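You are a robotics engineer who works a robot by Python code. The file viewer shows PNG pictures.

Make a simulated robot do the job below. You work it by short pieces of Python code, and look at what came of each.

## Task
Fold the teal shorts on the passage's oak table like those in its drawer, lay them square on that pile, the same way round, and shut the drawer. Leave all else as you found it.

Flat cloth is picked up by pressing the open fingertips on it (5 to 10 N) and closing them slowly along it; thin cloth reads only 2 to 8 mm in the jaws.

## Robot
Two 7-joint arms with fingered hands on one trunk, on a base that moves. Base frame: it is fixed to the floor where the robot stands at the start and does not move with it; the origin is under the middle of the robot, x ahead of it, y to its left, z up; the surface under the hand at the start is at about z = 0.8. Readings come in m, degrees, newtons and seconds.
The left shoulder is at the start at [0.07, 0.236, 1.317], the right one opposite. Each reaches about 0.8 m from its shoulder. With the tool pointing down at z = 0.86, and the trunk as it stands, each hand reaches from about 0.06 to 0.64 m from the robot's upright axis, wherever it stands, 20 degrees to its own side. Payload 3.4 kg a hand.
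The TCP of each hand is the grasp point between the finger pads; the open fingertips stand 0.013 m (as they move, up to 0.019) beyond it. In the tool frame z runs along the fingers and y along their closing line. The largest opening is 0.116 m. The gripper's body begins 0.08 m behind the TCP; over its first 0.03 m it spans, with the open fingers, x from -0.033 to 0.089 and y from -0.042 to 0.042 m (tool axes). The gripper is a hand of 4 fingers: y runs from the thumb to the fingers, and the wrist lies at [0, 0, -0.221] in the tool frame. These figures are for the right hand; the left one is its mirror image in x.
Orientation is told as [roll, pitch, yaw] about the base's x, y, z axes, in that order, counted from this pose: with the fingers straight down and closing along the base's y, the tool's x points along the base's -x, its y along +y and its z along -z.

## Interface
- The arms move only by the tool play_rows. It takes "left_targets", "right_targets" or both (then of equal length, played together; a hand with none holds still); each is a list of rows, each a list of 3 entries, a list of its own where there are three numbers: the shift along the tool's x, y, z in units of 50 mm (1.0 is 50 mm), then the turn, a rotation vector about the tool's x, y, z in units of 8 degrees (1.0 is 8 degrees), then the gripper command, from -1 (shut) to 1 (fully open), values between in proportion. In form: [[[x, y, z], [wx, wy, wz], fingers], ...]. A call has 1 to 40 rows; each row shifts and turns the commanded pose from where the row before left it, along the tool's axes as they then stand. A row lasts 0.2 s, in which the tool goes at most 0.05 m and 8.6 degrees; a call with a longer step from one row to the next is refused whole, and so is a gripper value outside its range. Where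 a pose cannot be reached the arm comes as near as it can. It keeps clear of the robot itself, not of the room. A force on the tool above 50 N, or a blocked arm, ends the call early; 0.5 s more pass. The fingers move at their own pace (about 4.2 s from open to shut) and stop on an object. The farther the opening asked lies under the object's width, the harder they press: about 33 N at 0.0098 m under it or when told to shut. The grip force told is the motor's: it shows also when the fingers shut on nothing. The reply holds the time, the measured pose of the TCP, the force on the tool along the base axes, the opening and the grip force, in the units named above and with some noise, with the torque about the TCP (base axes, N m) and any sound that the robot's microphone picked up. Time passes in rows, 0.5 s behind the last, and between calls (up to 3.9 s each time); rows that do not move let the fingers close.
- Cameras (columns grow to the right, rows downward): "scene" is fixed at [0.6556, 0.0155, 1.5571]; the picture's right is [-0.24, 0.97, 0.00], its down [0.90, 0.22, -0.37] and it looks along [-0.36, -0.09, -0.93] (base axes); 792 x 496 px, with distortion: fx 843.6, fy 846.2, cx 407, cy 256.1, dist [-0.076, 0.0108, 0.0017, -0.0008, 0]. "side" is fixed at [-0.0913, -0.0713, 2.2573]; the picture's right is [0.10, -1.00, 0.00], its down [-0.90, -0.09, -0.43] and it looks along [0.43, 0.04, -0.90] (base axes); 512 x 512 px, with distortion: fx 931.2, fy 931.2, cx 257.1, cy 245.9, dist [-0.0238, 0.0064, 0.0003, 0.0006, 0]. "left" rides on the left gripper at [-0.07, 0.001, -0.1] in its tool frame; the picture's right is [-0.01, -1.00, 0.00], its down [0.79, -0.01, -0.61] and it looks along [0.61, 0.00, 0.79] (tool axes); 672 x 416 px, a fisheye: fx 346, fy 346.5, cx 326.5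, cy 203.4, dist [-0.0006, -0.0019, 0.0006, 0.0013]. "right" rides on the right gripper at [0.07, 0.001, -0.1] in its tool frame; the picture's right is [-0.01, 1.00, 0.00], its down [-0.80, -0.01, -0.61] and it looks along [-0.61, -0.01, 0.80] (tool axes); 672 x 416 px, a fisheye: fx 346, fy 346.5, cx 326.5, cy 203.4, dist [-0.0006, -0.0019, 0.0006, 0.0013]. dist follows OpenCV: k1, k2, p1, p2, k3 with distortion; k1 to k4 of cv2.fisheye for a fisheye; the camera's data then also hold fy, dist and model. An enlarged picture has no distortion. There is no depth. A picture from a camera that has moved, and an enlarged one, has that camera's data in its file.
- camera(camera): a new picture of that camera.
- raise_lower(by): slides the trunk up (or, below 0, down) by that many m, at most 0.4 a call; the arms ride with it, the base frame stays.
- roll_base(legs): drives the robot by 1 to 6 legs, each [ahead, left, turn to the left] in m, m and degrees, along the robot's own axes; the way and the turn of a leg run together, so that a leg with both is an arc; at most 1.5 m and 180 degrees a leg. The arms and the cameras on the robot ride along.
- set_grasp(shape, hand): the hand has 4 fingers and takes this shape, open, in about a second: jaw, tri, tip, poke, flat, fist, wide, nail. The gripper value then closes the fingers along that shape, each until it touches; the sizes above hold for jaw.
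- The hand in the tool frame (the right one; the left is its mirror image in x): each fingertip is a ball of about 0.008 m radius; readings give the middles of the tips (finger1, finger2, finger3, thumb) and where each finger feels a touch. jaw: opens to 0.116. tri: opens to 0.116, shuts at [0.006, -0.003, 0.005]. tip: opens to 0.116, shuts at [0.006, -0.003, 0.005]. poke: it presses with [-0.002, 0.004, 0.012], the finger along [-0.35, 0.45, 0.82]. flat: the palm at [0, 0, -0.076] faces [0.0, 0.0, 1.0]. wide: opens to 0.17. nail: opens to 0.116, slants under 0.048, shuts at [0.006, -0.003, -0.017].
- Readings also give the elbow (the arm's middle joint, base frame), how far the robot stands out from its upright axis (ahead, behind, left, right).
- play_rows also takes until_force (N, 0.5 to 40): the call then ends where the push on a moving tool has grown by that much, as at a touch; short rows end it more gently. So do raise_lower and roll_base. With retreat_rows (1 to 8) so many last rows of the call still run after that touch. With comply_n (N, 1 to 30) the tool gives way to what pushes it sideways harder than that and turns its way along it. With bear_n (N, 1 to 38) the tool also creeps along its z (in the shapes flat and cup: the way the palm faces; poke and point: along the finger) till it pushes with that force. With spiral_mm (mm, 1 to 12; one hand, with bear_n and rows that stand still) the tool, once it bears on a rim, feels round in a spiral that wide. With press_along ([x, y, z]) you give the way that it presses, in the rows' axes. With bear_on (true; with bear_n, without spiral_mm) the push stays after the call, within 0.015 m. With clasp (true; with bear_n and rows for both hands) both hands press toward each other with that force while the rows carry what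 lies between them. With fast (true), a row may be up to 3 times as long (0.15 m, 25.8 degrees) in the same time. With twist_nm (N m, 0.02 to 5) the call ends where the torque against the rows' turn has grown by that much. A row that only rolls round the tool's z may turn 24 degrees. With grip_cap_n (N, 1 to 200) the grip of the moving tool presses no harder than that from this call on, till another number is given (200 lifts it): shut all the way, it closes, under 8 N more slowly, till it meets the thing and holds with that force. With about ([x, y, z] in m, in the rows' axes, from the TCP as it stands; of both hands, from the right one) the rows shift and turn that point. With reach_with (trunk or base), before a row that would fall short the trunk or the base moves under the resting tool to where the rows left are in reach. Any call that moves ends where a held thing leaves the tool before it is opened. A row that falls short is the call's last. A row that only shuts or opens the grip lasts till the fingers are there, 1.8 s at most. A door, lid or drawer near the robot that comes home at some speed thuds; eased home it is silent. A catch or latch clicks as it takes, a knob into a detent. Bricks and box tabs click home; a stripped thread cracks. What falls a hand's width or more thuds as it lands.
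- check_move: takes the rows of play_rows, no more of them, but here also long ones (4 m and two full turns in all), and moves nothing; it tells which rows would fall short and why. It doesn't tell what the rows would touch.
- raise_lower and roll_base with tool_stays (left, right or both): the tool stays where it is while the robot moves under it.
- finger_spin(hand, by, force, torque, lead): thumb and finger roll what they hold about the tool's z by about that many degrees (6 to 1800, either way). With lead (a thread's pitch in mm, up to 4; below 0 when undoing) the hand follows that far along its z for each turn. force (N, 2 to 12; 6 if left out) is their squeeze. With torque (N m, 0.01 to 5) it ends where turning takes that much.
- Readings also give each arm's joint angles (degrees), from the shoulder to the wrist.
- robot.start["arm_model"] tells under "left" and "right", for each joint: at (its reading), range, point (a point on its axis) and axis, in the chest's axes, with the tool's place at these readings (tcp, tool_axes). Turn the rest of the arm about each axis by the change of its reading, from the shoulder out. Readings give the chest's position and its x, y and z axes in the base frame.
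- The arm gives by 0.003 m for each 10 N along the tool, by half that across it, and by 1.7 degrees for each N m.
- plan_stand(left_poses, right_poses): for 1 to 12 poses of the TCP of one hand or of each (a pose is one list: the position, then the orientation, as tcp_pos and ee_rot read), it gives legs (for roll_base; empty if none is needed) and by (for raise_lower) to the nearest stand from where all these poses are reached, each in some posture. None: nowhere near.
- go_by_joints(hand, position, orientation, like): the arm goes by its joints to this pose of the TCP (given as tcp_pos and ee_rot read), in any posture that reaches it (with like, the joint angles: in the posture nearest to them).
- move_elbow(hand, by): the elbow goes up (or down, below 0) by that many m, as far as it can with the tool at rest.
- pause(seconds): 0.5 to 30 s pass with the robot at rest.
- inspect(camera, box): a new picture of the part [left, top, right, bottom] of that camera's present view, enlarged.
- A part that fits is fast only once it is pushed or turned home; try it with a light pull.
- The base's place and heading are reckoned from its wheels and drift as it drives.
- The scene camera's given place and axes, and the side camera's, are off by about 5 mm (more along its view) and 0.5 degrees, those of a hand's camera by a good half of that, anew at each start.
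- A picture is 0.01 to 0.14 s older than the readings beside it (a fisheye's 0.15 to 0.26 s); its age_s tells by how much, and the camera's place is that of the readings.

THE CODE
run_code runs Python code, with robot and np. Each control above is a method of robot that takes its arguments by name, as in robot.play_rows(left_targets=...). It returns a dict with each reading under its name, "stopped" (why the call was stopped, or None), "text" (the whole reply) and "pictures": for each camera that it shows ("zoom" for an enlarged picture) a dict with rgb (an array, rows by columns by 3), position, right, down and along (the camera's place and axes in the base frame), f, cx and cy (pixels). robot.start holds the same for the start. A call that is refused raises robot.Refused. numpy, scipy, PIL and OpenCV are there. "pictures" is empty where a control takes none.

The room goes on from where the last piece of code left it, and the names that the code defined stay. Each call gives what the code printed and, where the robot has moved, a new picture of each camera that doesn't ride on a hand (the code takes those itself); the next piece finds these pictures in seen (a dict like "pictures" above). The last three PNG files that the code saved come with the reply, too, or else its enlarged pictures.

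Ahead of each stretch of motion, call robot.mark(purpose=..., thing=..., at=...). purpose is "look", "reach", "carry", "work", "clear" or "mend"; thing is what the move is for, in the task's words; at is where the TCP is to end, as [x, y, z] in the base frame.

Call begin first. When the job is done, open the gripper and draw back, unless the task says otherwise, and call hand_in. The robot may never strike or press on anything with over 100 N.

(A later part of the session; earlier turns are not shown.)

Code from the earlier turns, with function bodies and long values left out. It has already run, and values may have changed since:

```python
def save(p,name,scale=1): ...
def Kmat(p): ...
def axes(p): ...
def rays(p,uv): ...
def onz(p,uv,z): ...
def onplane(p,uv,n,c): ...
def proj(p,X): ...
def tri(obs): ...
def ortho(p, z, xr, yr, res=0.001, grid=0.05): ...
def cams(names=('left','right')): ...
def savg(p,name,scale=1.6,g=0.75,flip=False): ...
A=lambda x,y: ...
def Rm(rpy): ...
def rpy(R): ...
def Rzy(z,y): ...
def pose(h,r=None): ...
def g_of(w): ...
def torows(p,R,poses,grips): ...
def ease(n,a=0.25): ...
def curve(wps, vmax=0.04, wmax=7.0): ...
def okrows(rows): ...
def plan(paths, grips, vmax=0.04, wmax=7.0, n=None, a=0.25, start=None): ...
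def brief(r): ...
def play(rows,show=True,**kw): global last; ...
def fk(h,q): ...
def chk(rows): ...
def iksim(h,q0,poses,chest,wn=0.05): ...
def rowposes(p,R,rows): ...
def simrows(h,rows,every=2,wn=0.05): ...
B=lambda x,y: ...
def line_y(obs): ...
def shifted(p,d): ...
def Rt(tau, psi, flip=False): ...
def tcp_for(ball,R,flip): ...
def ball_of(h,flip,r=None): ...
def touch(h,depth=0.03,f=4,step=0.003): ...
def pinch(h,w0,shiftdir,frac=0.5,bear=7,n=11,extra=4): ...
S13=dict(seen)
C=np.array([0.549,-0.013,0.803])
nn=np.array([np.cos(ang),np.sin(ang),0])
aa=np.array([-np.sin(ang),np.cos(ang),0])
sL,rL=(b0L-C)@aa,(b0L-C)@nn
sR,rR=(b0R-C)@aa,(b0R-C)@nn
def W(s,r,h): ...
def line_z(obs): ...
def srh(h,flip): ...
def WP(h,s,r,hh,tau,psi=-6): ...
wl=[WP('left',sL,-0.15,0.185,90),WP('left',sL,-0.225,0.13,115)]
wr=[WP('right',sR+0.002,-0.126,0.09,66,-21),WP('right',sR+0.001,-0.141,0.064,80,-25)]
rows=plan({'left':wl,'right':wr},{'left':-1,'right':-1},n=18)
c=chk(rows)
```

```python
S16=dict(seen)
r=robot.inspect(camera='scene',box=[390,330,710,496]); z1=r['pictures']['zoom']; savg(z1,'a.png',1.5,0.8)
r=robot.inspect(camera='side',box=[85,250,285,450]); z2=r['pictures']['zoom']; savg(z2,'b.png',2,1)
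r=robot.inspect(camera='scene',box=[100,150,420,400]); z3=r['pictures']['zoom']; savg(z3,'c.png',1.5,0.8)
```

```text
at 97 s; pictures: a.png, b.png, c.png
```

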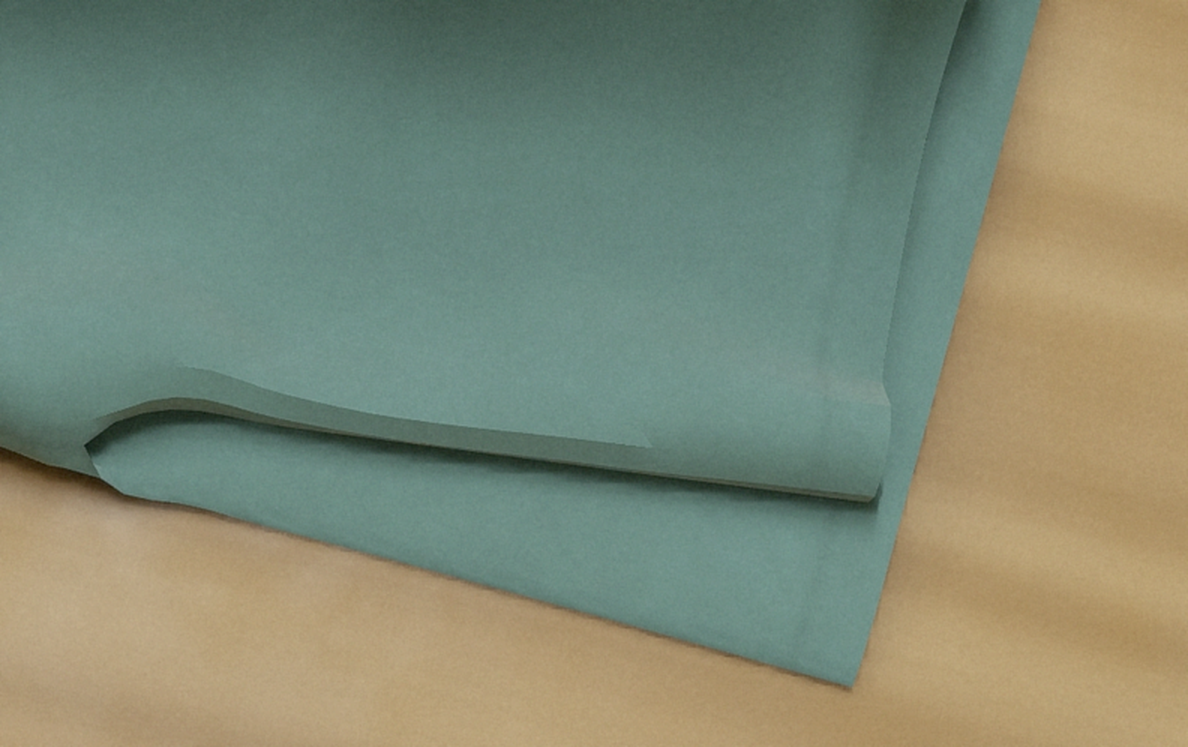

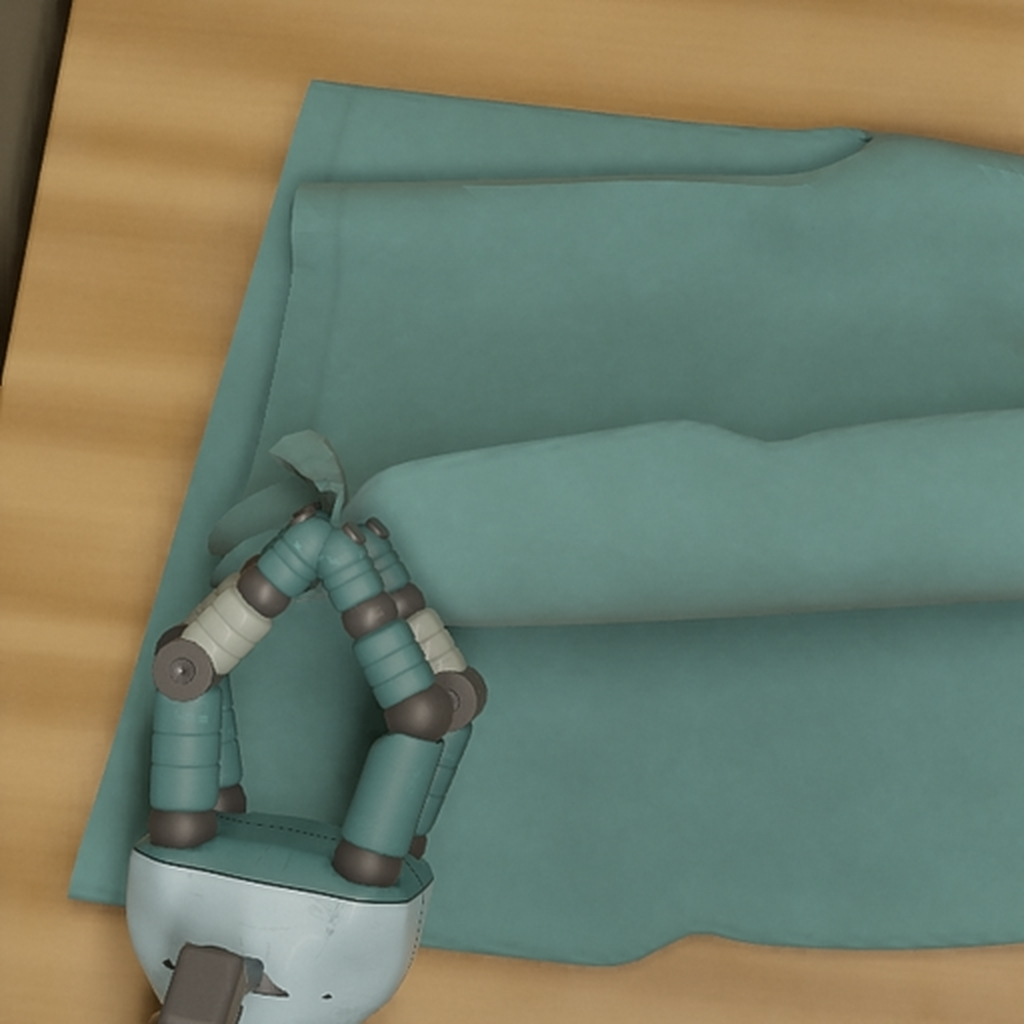

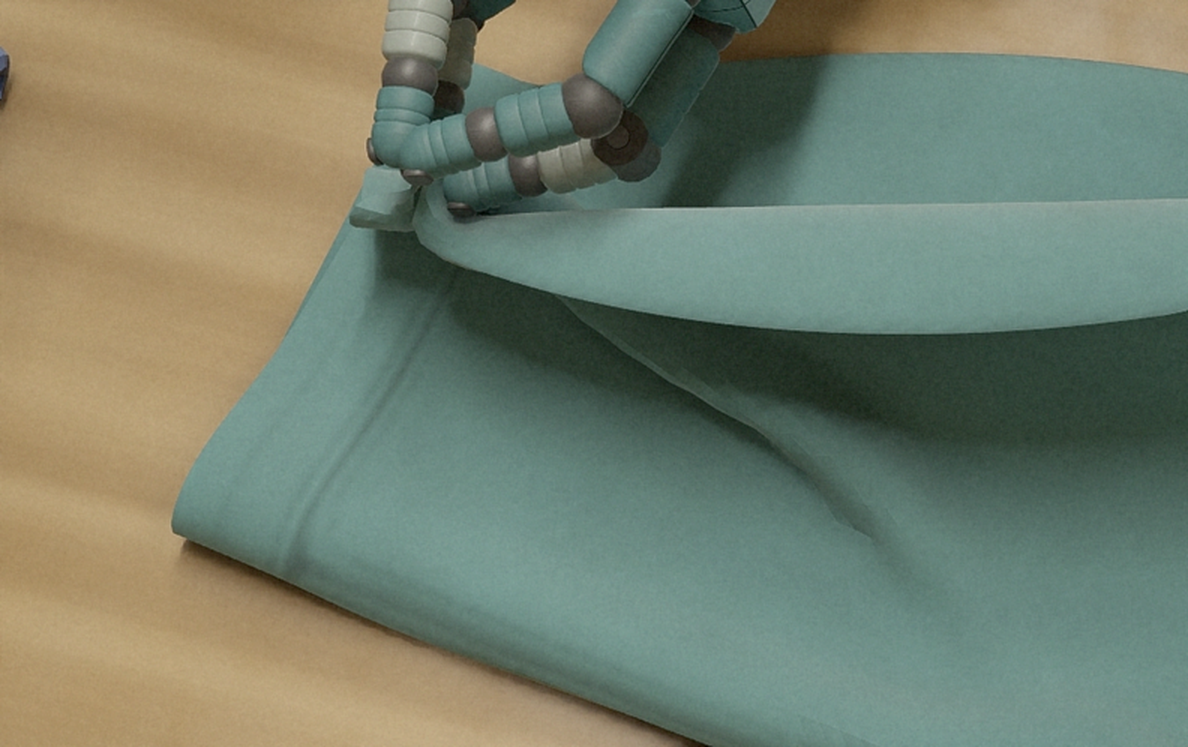

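```python
off_sc=np.array([-0.005,-0.001,0]); off_sd=np.array([-0.006,-0.004,0])
def sr(X): X=np.asarray(X).reshape(-1,3)-C; return np.c_[X@aa,X@nn,X[:,2]].round(3)
print('fold apex',sr(onz(z3,[A(172,530),A(290,580),A(500,668),A(690,742)],0.812)+off_sc))
print('crotch',sr(tri([(z1,A(86,447)),(z2,(868/2,138/2))])[0]+off_sc))
print('lower inner hem',sr(tri([(z1,A(853,687)),(z2,(313/2,81/2))])[0]+off_sc),'upper',sr(tri([(z1,A(875,500)),(z2,(297/2,186/2))])[0]+off_sc))
print('lower outer hem',sr(onz(z2,[(70/2,897/2)],0.803)+off_sd))
print('flap notch',sr(tri([(S16['scene'],(475,251)),(z2,(768/2,441/2))])[0]+off_sc))
print('waist corner lower',sr(onz(S13['scene'],[(203,166)],0.812)+off_sc))
```

```text
fold apex [[-0.289 -0.02   0.009]
 [-0.248 -0.018  0.009]
 [-0.175 -0.015  0.009]
 [-0.112 -0.014  0.009]]
crotch [[ 0.003 -0.021  0.013]]
lower inner hem [[ 0.192 -0.032 -0.003]] upper [[ 0.184 -0.074  0.007]]
lower outer hem [[ 0.193 -0.318 -0.   ]]
flap notch [[ 0.004 -0.165  0.107]]
waist corner lower [[-0.285 -0.199  0.009]]
at 97 s; pictures: none, as the robot has not moved
```

```python
wl=[WP('left',sL,-0.15,0.21,118),WP('left',sL,-0.045,0.275,120)]
wr=[WP('right',sR+0.002,-0.095,0.115,82,-25),WP('right',sR+0.004,-0.035,0.15,84,-25)]
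rows=plan({'left':wl,'right':wr},{'left':-1,'right':-1},vmax=0.025)
c=chk(rows); print(c); o=simrows('left',rows['left_targets'],4)
if 'every row' in c:
    robot.mark(purpose='mend',thing='far half of the teal shorts',at=wl[-1][0].tolist())
    play(rows); print(srh('left',False),srh('right',True))
    r=robot.inspect(camera='scene',box=[390,330,710,496]); z1=r['pictures']['zoom']; savg(z1,'a.png',1.2,0.8)
    P17=cams(); savg(P17['left'],'l.png'); savg(P17['right'],'r.png')
```

```text
every row is in reach
0 [-15.  -7.  -0.  96. -16.  36. 101.] 0.0 [-0.165  0.15   0.937]
4 [-4. -3. -4. 95. -7. 26. 94.] 0.0 [-0.112  0.168  0.932]
8 [13. -2. -6. 85.  0. 21. 89.] 0.0 [-0.033  0.171  0.946]
11 [22. -1. -7. 75.  5. 22. 86.] 0.0 [0.01  0.172 0.965]
left p [0.5028, 0.1106, 1.0886] rot [179.2, -60.1, 174.4] F [4.1, 0.6, -3.9] w 0.0 gf 32.8 elbow [0.006, 0.146, 0.951] q [15.4, -3.4, 5.0, 85.8, -16.0, 19.6, 102.3]
right p [0.4888, -0.2262, 0.9697] rot [1.1, 83.9, 155.7] F [-2.9, 0.4, -0.7] w 0.0 gf 33.0 elbow [0.125, -0.305, 1.187] q [90.1, -1.1, -135.5, 67.6, -161.5, 77.7, 40.9]
t 101.8 stopped None base [-0.1863, -0.054, -7.3] out [0.71, 0.26, 0.3, 0.3] chest [-0.186, -0.0539, 1.2066]
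  > left joints allow a turn about the tool's z of: [50.0, -120.0]
  > right joints allow a turn about the tool's z of: [130.0, -220.0]
[ 0.118 -0.045  0.267] [-0.219 -0.035  0.142]
at 103 s; pictures: scene, side, a.png, l.png, r.png
```

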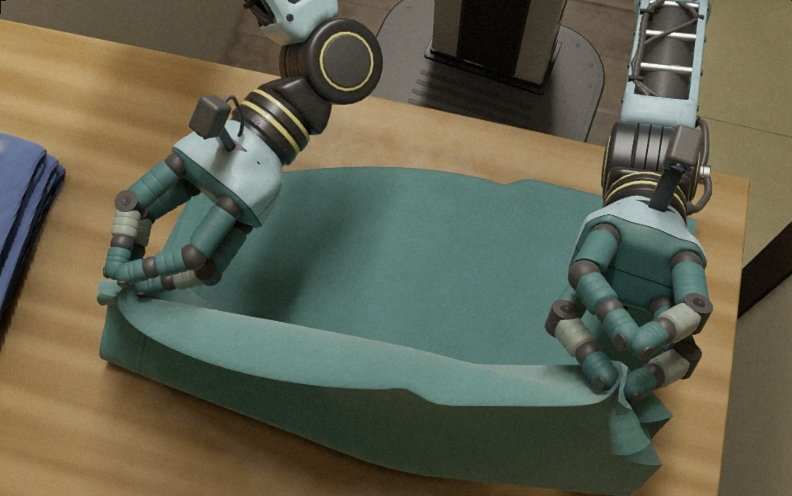

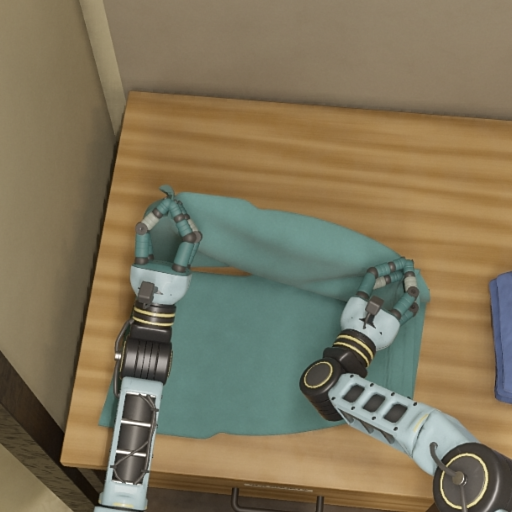

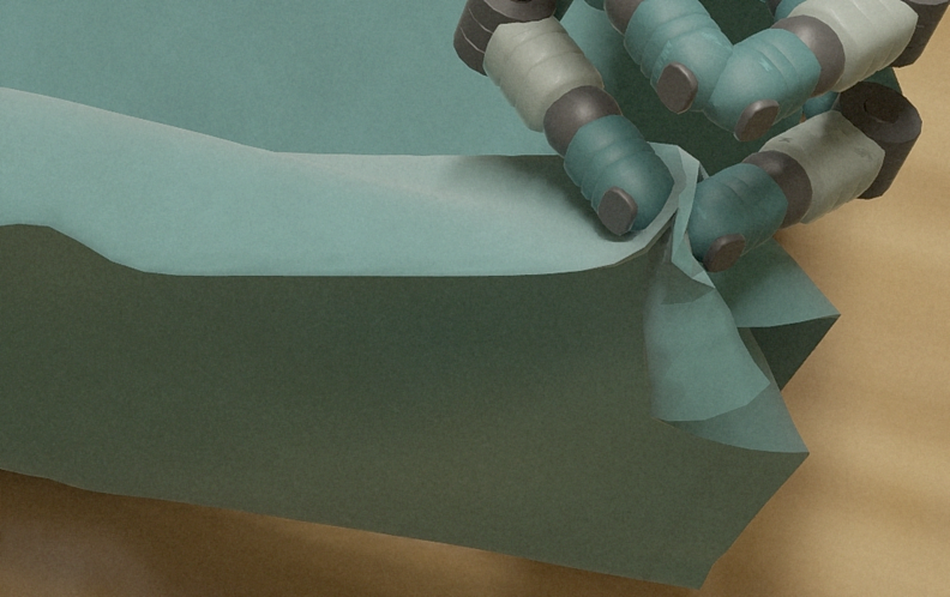

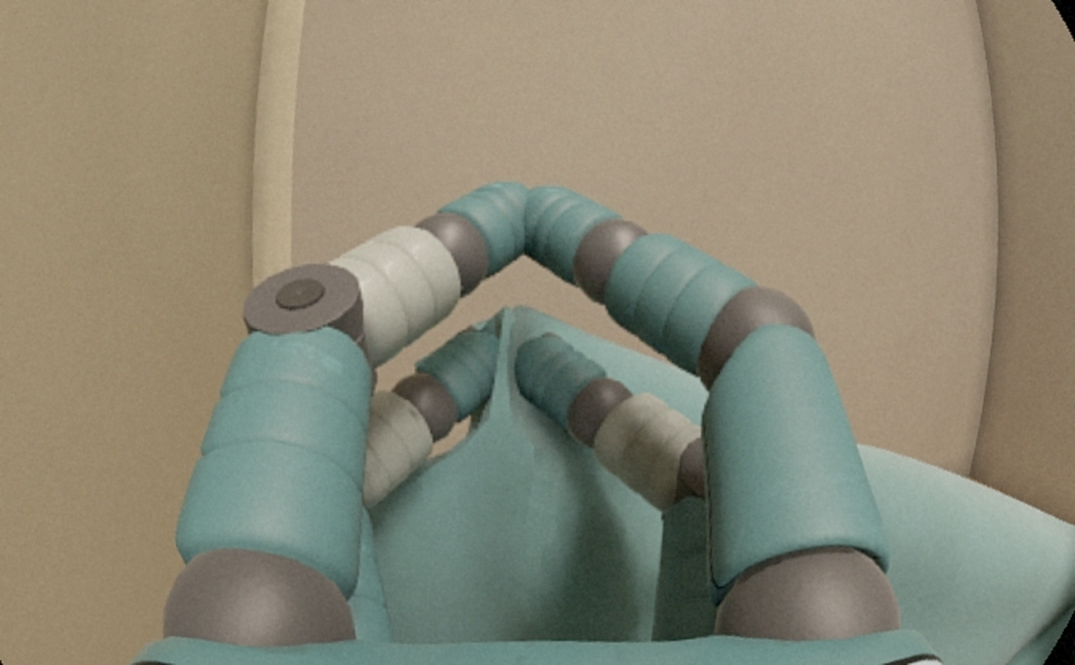

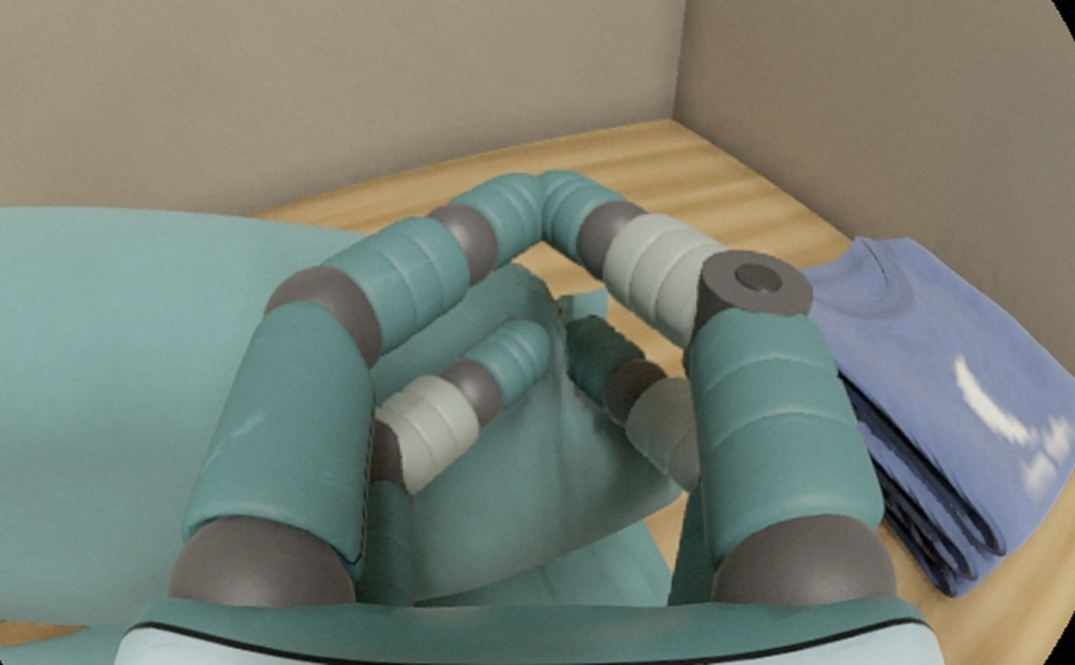

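```python
r=robot.inspect(camera='side',box=[130,170,330,330]); z2=r['pictures']['zoom']; savg(z2,'b.png',2,0.8)
r=robot.inspect(camera='right',box=[0,230,250,416]); z4=r['pictures']['zoom']; savg(z4,'c.png',1.4,0.7)
r=robot.inspect(camera='scene',box=[300,380,700,496]); z1=r['pictures']['zoom']; savg(z1,'a.png',1.5,0.5)
```

```text
at 106 s; pictures: b.png, c.png, a.png
```

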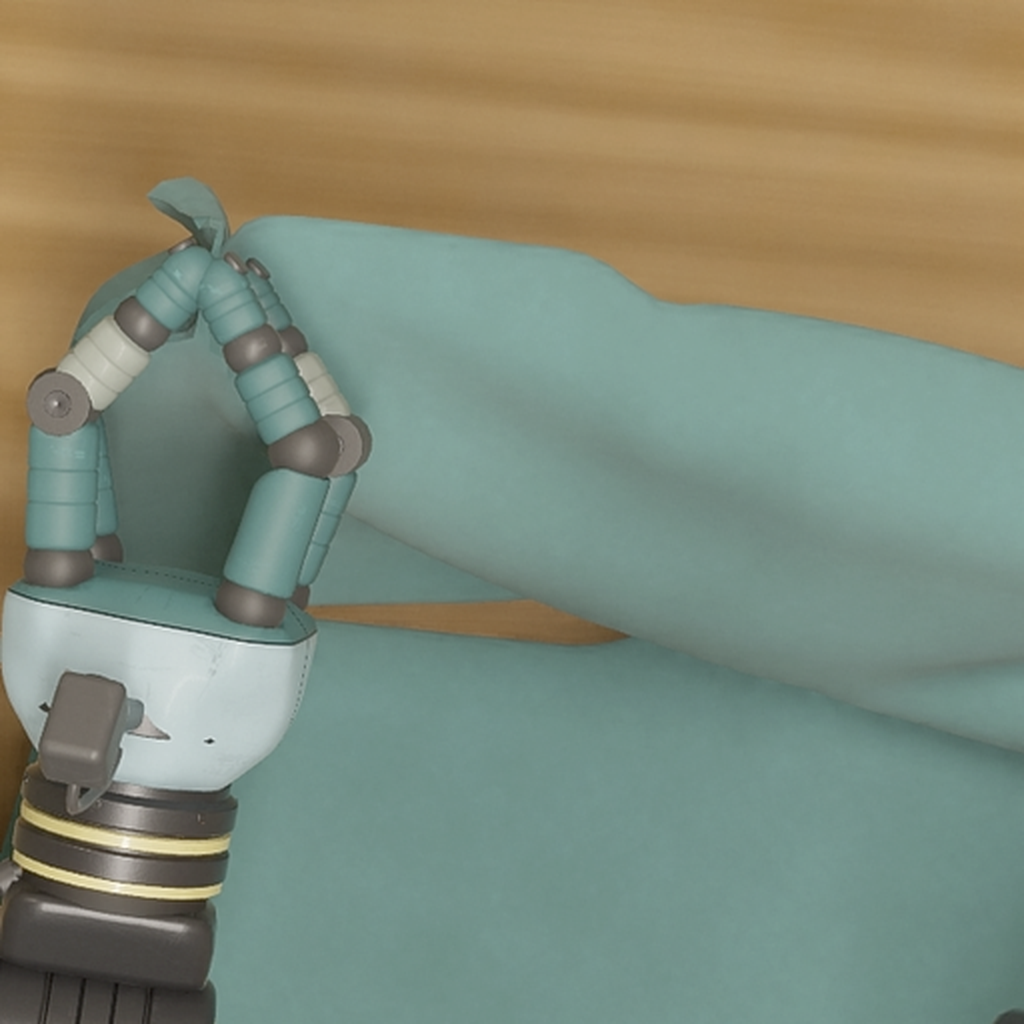

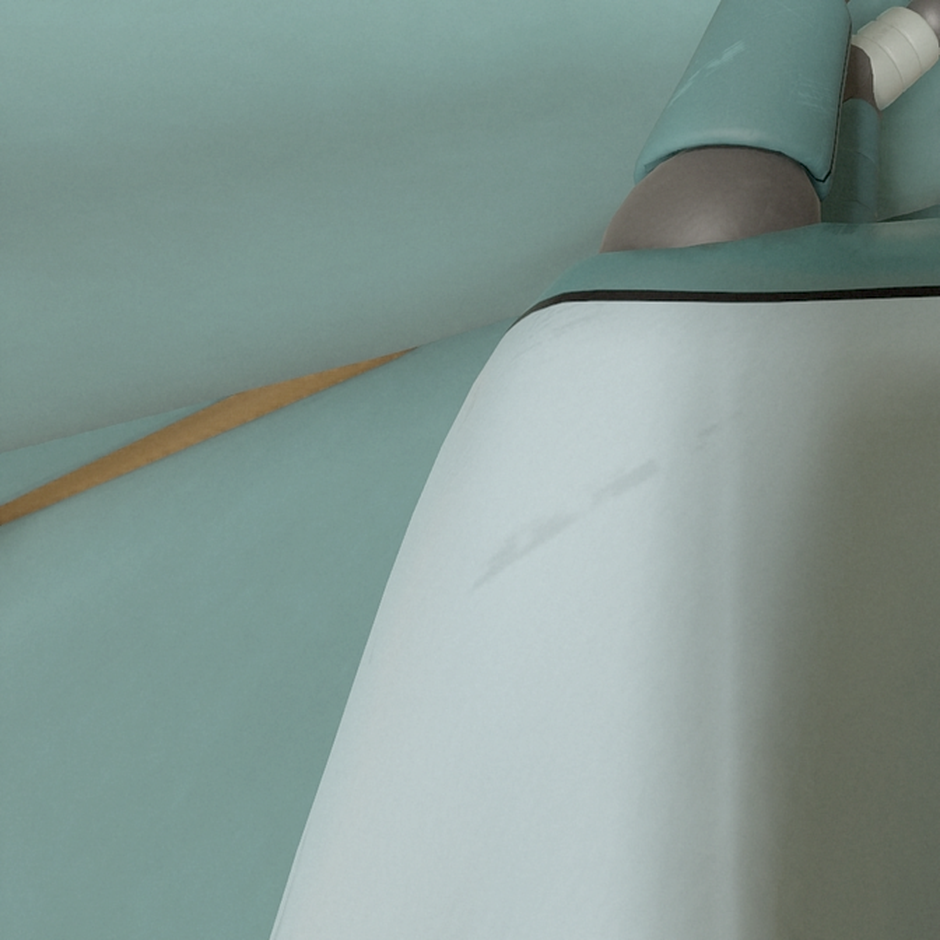

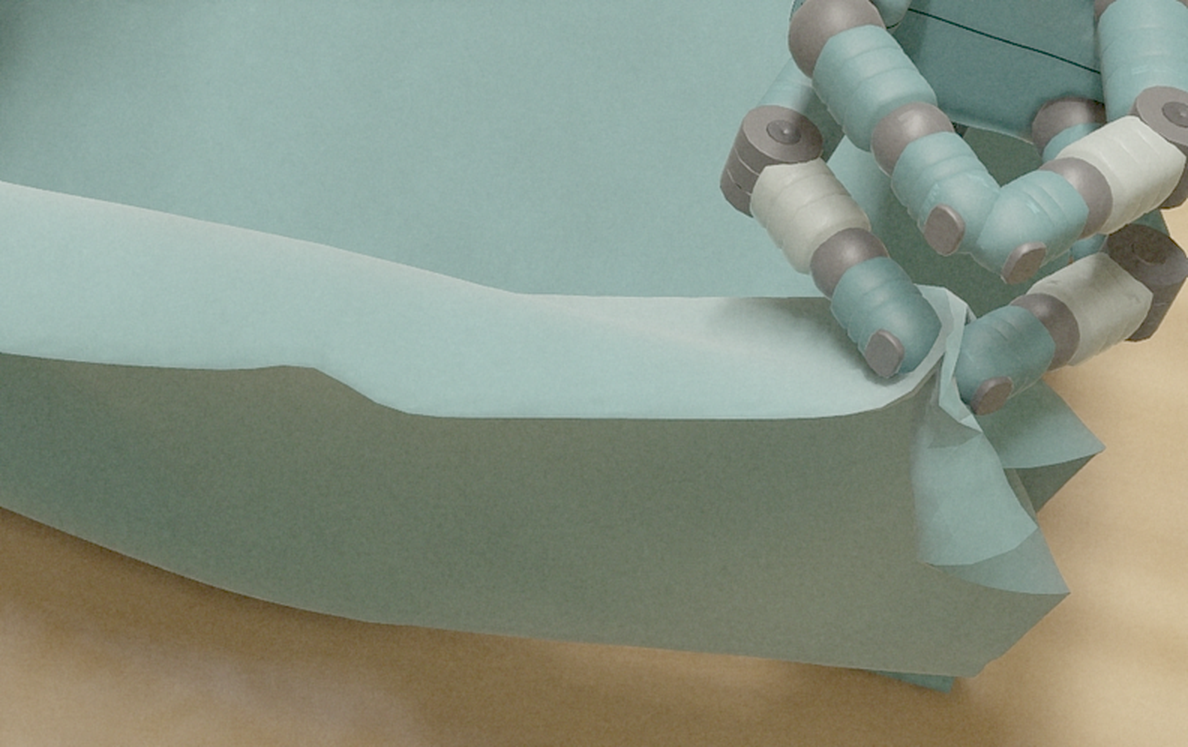

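```python
wl=[WP('left',sL,-0.10,0.265,120),WP('left',sL,-0.165,0.205,118),WP('left',sL,-0.21,0.14,115)]
wr=[WP('right',sR+0.003,-0.062,0.132,84,-25),WP('right',sR+0.002,-0.094,0.095,83,-25),WP('right',sR,-0.117,0.062,82,-25)]
rows=plan({'left':wl,'right':wr},{'left':-1,'right':-1},vmax=0.02)
c=chk(rows); print(c)
if 'every row' in c:
    robot.mark(purpose='work',thing='far half of the teal shorts',at=wl[-1][0].tolist())
    play(rows); print(srh('left',False),srh('right',True))
    r=robot.inspect(camera='scene',box=[390,330,710,496]); z1=r['pictures']['zoom']; savg(z1,'a.png',1.5,0.8)
    r=robot.inspect(camera='side',box=[85,250,285,450]); z2=r['pictures']['zoom']; savg(z2,'b.png',2,1)
    r=robot.inspect(camera='scene',box=[100,150,420,400]); z3=r['pictures']['zoom']; savg(z3,'c.png',1.5,0.8)
```

```text
every row is in reach
left p [0.3403, 0.1284, 0.9542] rot [-179.2, -64.8, 173.2] F [4.2, 0.4, -2.7] w 0.0 gf 33.0 elbow [-0.155, 0.146, 0.939] q [-18.6, -7.6, 6.7, 99.8, -15.8, 35.6, 102.1]
right p [0.4081, -0.2225, 0.8816] rot [0.1, 82.4, 155.2] F [-3.1, 0.4, -0.2] w 0.0 gf 34.0 elbow [0.119, -0.304, 1.147] q [82.2, -1.6, -141.1, 75.8, -165.0, 88.2, 51.5]
t 111.3 stopped None base [-0.1863, -0.054, -7.3] out [0.63, 0.26, 0.3, 0.3] chest [-0.1874, -0.0538, 1.2056]
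  > left joints allow a turn about the tool's z of: [10.0, -120.0]
  > right joints allow a turn about the tool's z of: [120.0, -220.0]
[ 0.119 -0.21   0.131] [-0.224 -0.116  0.054]
at 113 s; pictures: scene, side, a.png, b.png, c.png
```

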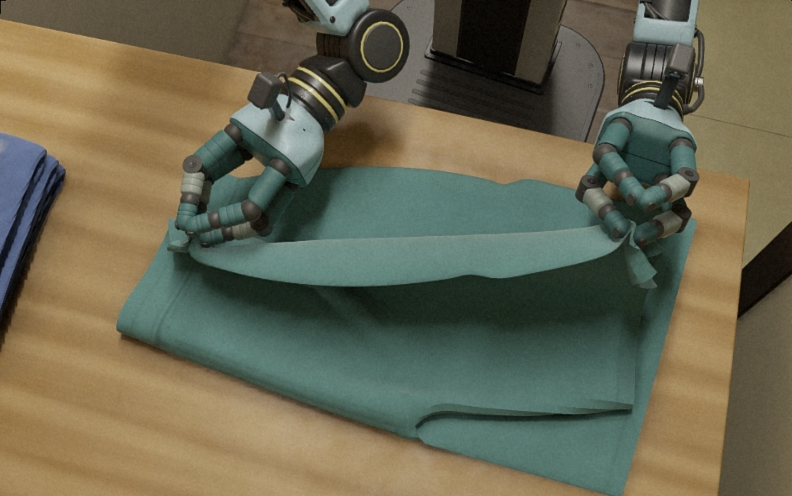

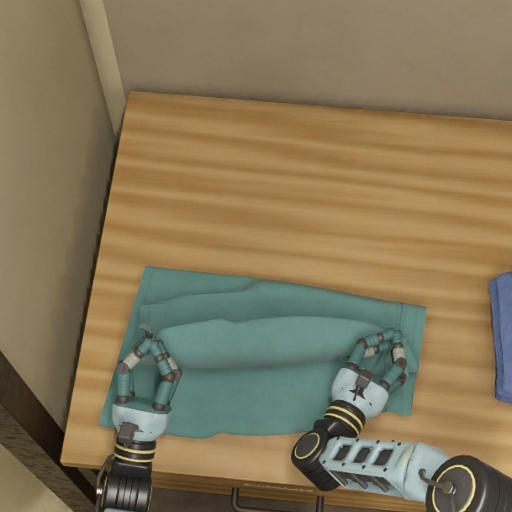

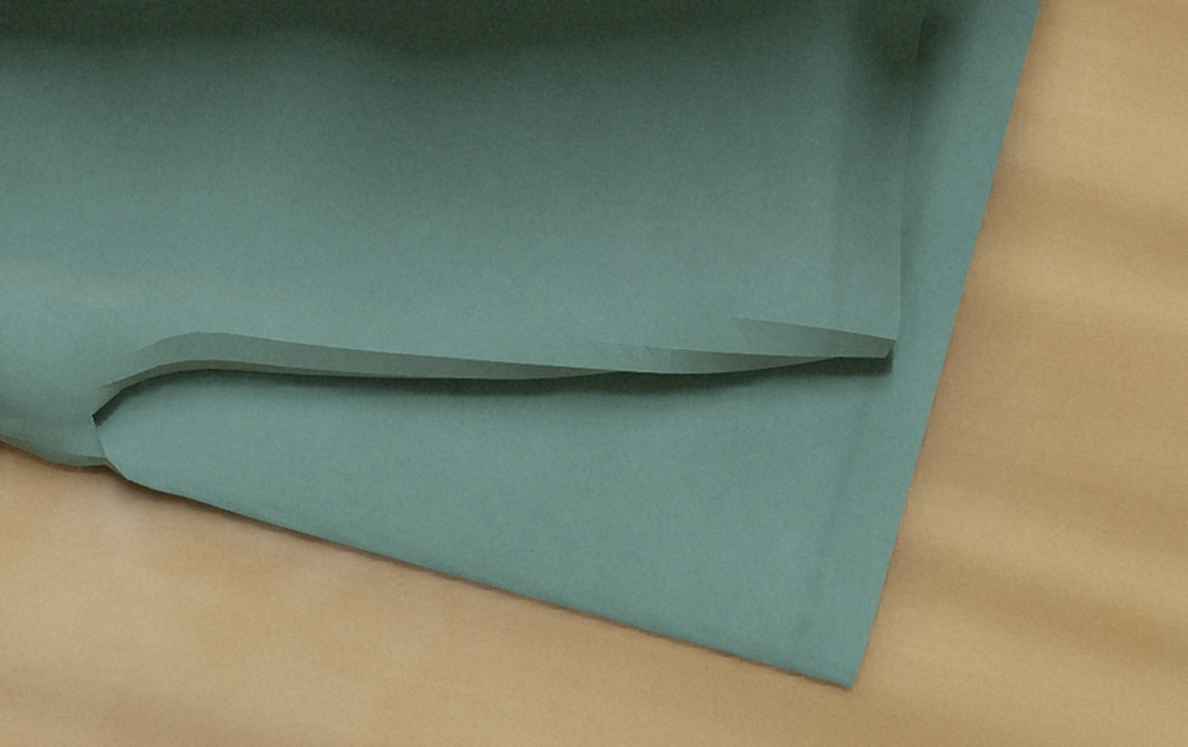

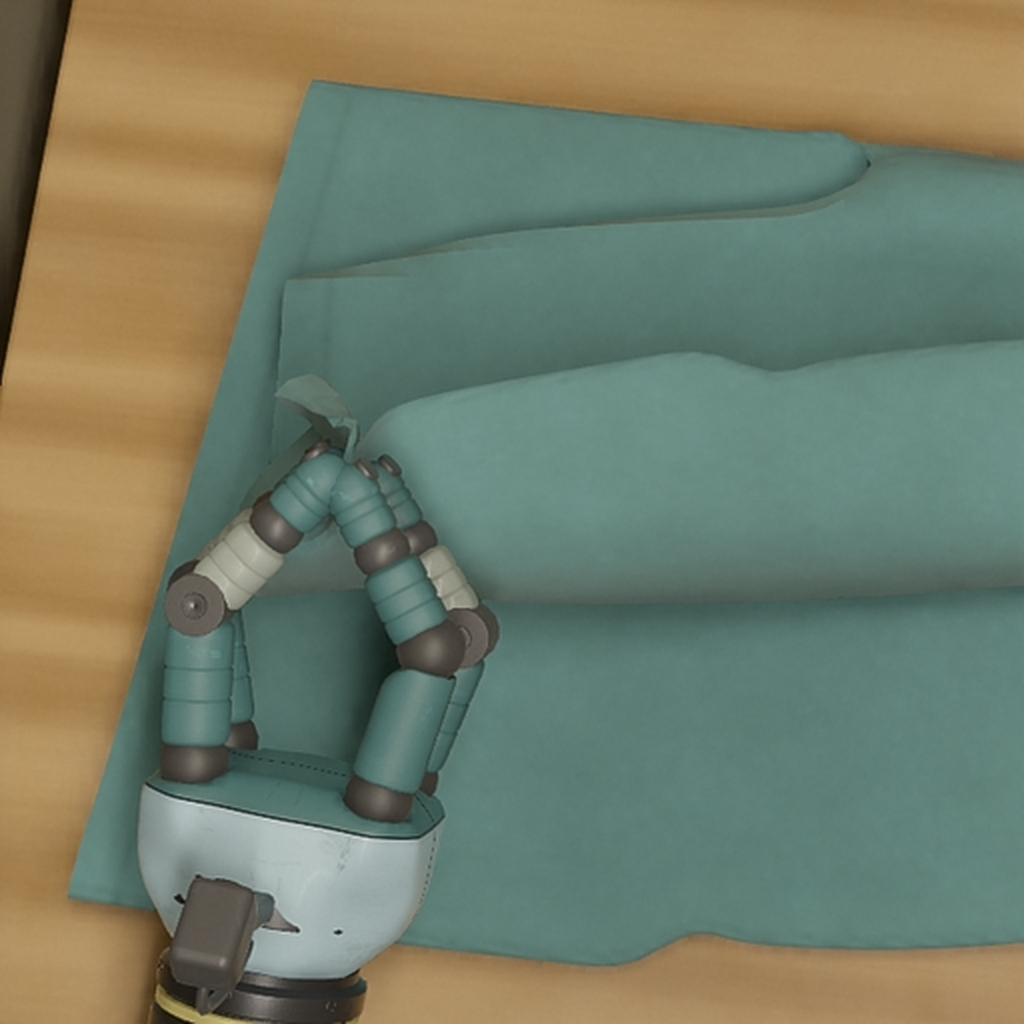

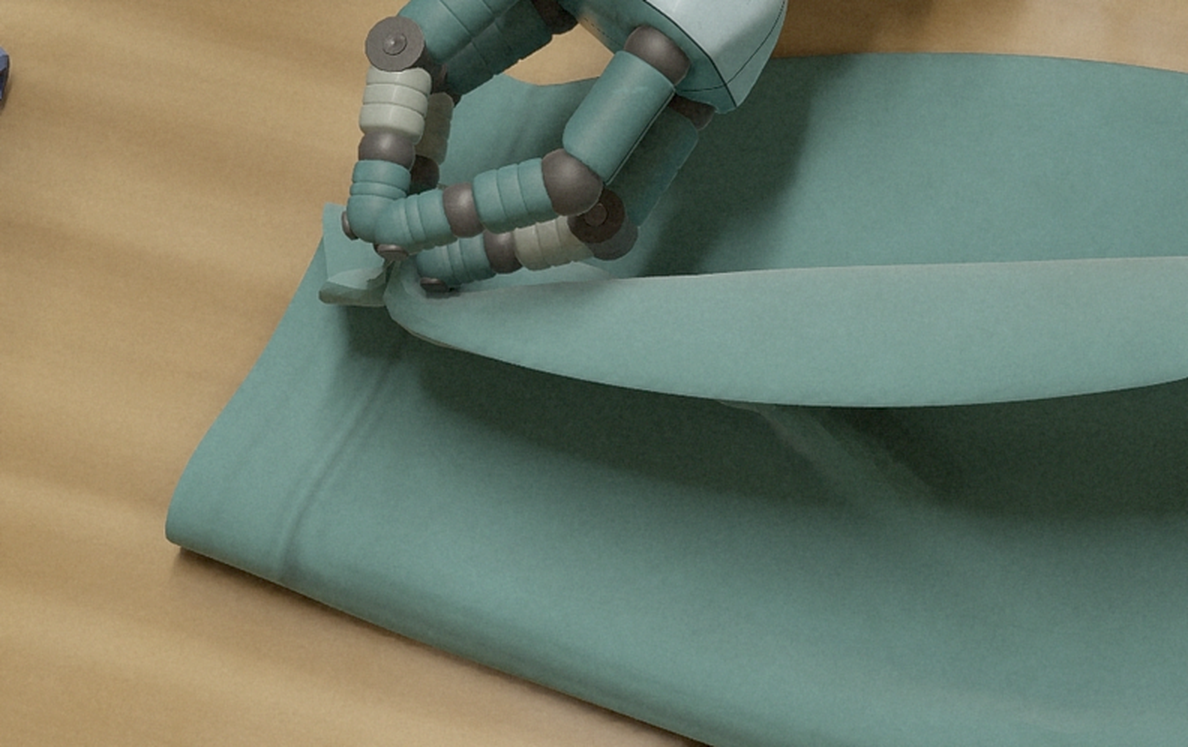

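```python
wl=[WP('left',sL,-0.14,0.20,118),WP('left',sL,-0.035,0.255,120)]
wr=[WP('right',sR+0.002,-0.08,0.105,82,-25),WP('right',sR+0.004,-0.02,0.145,84,-25)]
rows=plan({'left':wl,'right':wr},{'left':-1,'right':-1},vmax=0.025)
c=chk(rows); print(c)
def looks():
    global z1,z2,z3
    r=robot.inspect(camera='scene',box=[340,300,710,496]); z1=r['pictures']['zoom']; savg(z1,'a.png',1.5,0.6)
    r=robot.inspect(camera='side',box=[85,170,445,450]); z2=r['pictures']['zoom']; savg(z2,'b.png',2,0.9)
    r=robot.inspect(camera='scene',box=[80,150,440,450]); z3=r['pictures']['zoom']; savg(z3,'c.png',1.5,0.7)
if 'every row' in c:
    robot.mark(purpose='mend',thing='far half of the teal shorts',at=wl[-1][0].tolist())
    play(rows); print(srh('left',False),srh('right',True)); looks()
```

```text
every row is in reach
left p [0.5135, 0.1121, 1.0689] rot [179.5, -60.3, 174.5] F [4.3, 0.7, -3.6] w 0.0 gf 33.1 elbow [0.014, 0.142, 0.953] q [17.5, -4.1, 6.5, 79.9, -16.5, 23.5, 101.8]
right p [0.5043, -0.2282, 0.9641] rot [-0.1, 83.8, 154.9] F [-2.4, 0.3, -1.0] w 0.0 gf 32.7 elbow [0.124, -0.295, 1.18] q [89.2, -3.3, -137.7, 61.7, -159.9, 73.5, 41.3]
t 117.5 stopped None base [-0.1863, -0.054, -7.3] out [0.73, 0.26, 0.3, 0.3] chest [-0.186, -0.0539, 1.2049]
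  > left joints allow a turn about the tool's z of: [40.0, -120.0]
  > right joints allow a turn about the tool's z of: [130.0, -210.0]
[ 0.121 -0.034  0.247] [-0.22  -0.02   0.137]
at 119 s; pictures: scene, side, a.png, b.png, c.png
```

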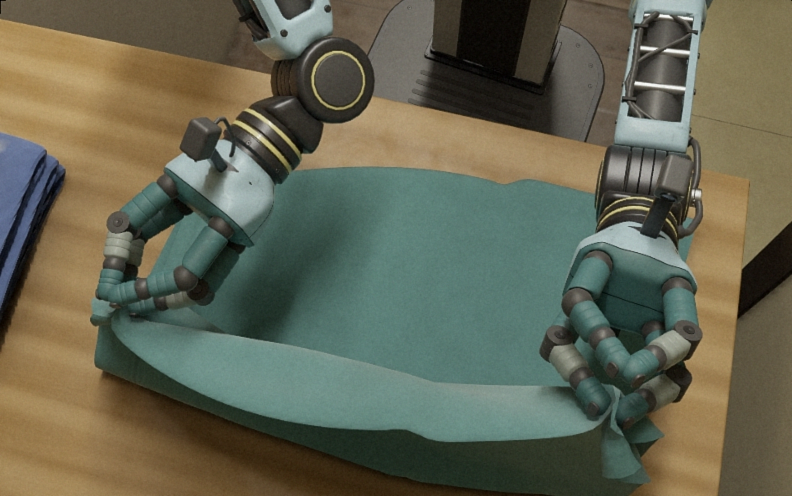

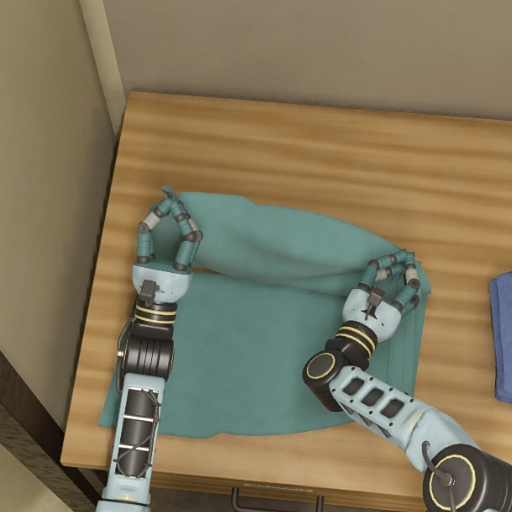

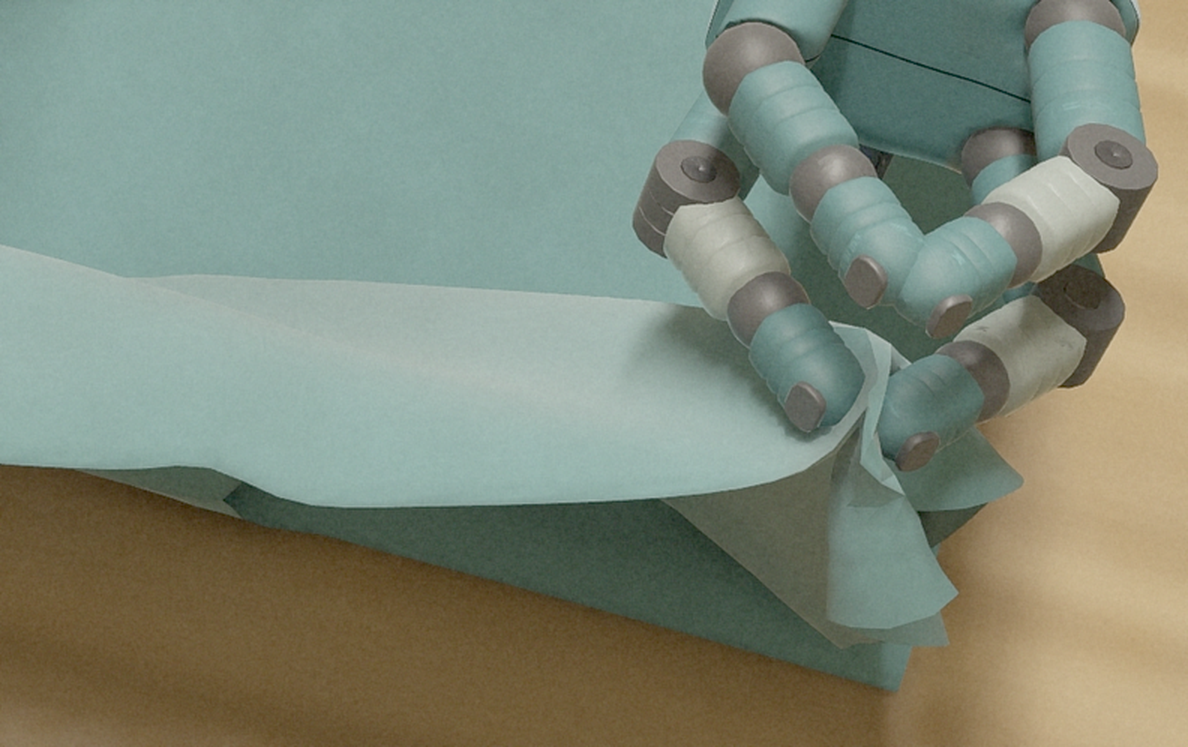

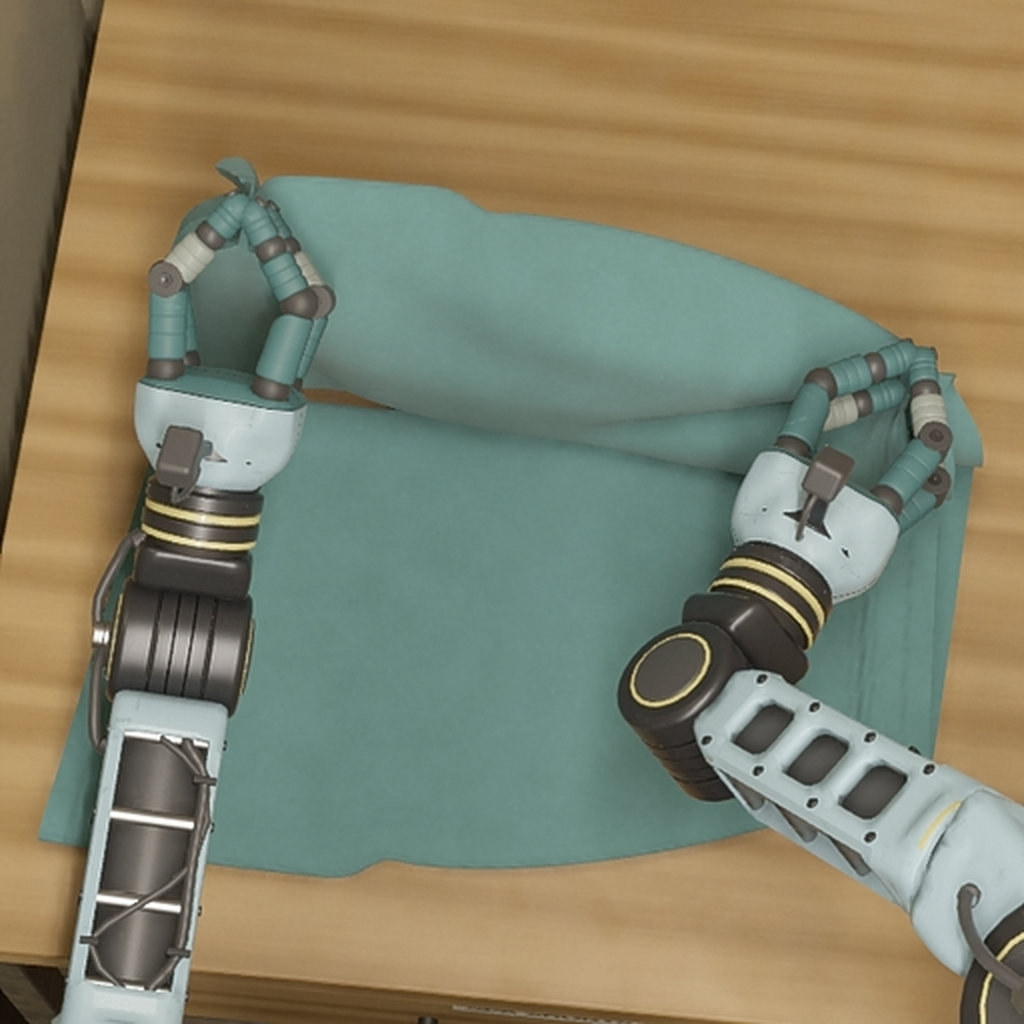

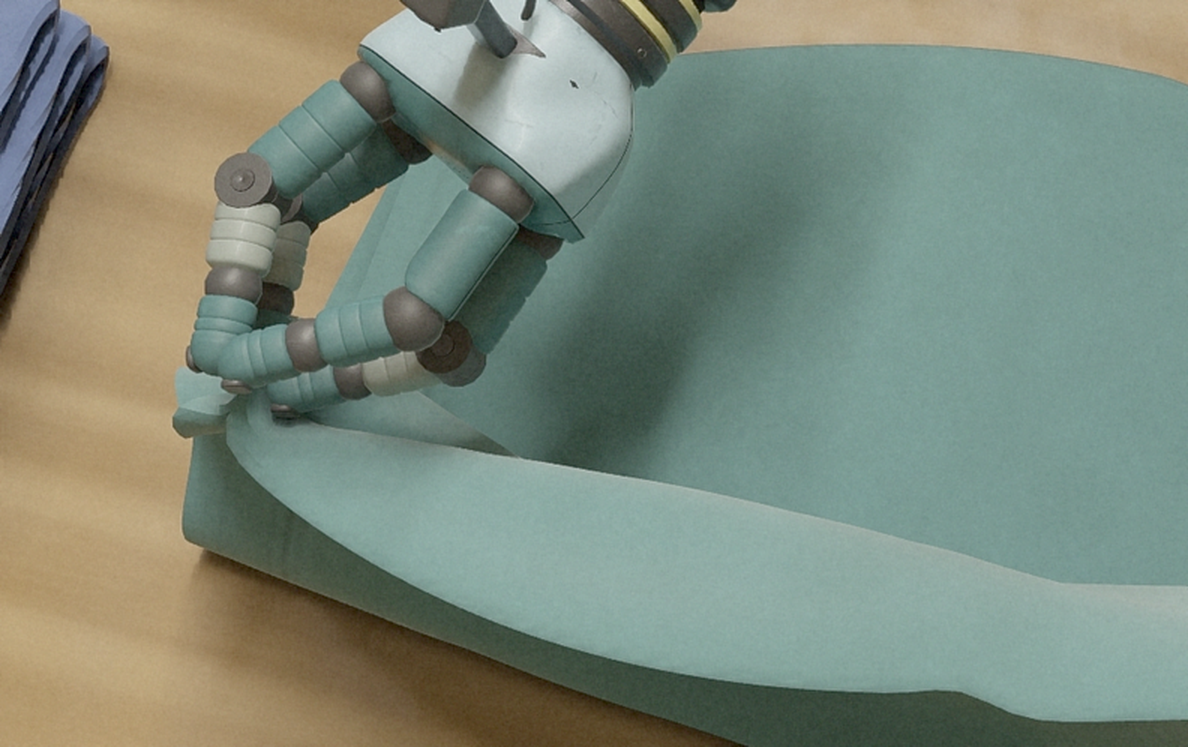

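```python
wl=[WP('left',sL,-0.045,0.20,118),WP('left',sL,-0.115,0.145,115)]
wr=[WP('right',sR+0.002,-0.026,0.105,84,-25),WP('right',sR+0.001,-0.065,0.072,82,-25)]
rows=plan({'left':wl,'right':wr},{'left':-1,'right':-1},vmax=0.015)
c=chk(rows); print(c)
if 'every row' in c:
    robot.mark(purpose='work',thing='far half of the teal shorts',at=wl[-1][0].tolist())
    play(rows); print(srh('left',False),srh('right',True)); looks()
```

```text
every row is in reach
left p [0.4347, 0.1195, 0.9606] rot [-179.7, -64.5, 173.7] F [4.6, -0.1, -2.8] w 0.0 gf 33.3 elbow [-0.064, 0.142, 0.933] q [0.6, -6.2, 8.0, 83.0, -16.5, 33.4, 101.4]
right p [0.4592, -0.2271, 0.8917] rot [-0.5, 82.4, 154.6] F [-3.0, -0.1, 0.0] w 0.0 gf 32.8 elbow [0.118, -0.294, 1.142] q [81.3, -3.7, -140.5, 63.4, -163.8, 78.5, 47.8]
t 123.9 stopped None base [-0.1863, -0.054, -7.3] out [0.68, 0.26, 0.3, 0.3] chest [-0.1868, -0.0539, 1.205]
  > left joints allow a turn about the tool's z of: [30.0, -120.0]
  > right joints allow a turn about the tool's z of: [120.0, -220.0]
[ 0.12  -0.115  0.138] [-0.223 -0.065  0.064]
at 125 s; pictures: scene, side, a.png, b.png, c.png
```

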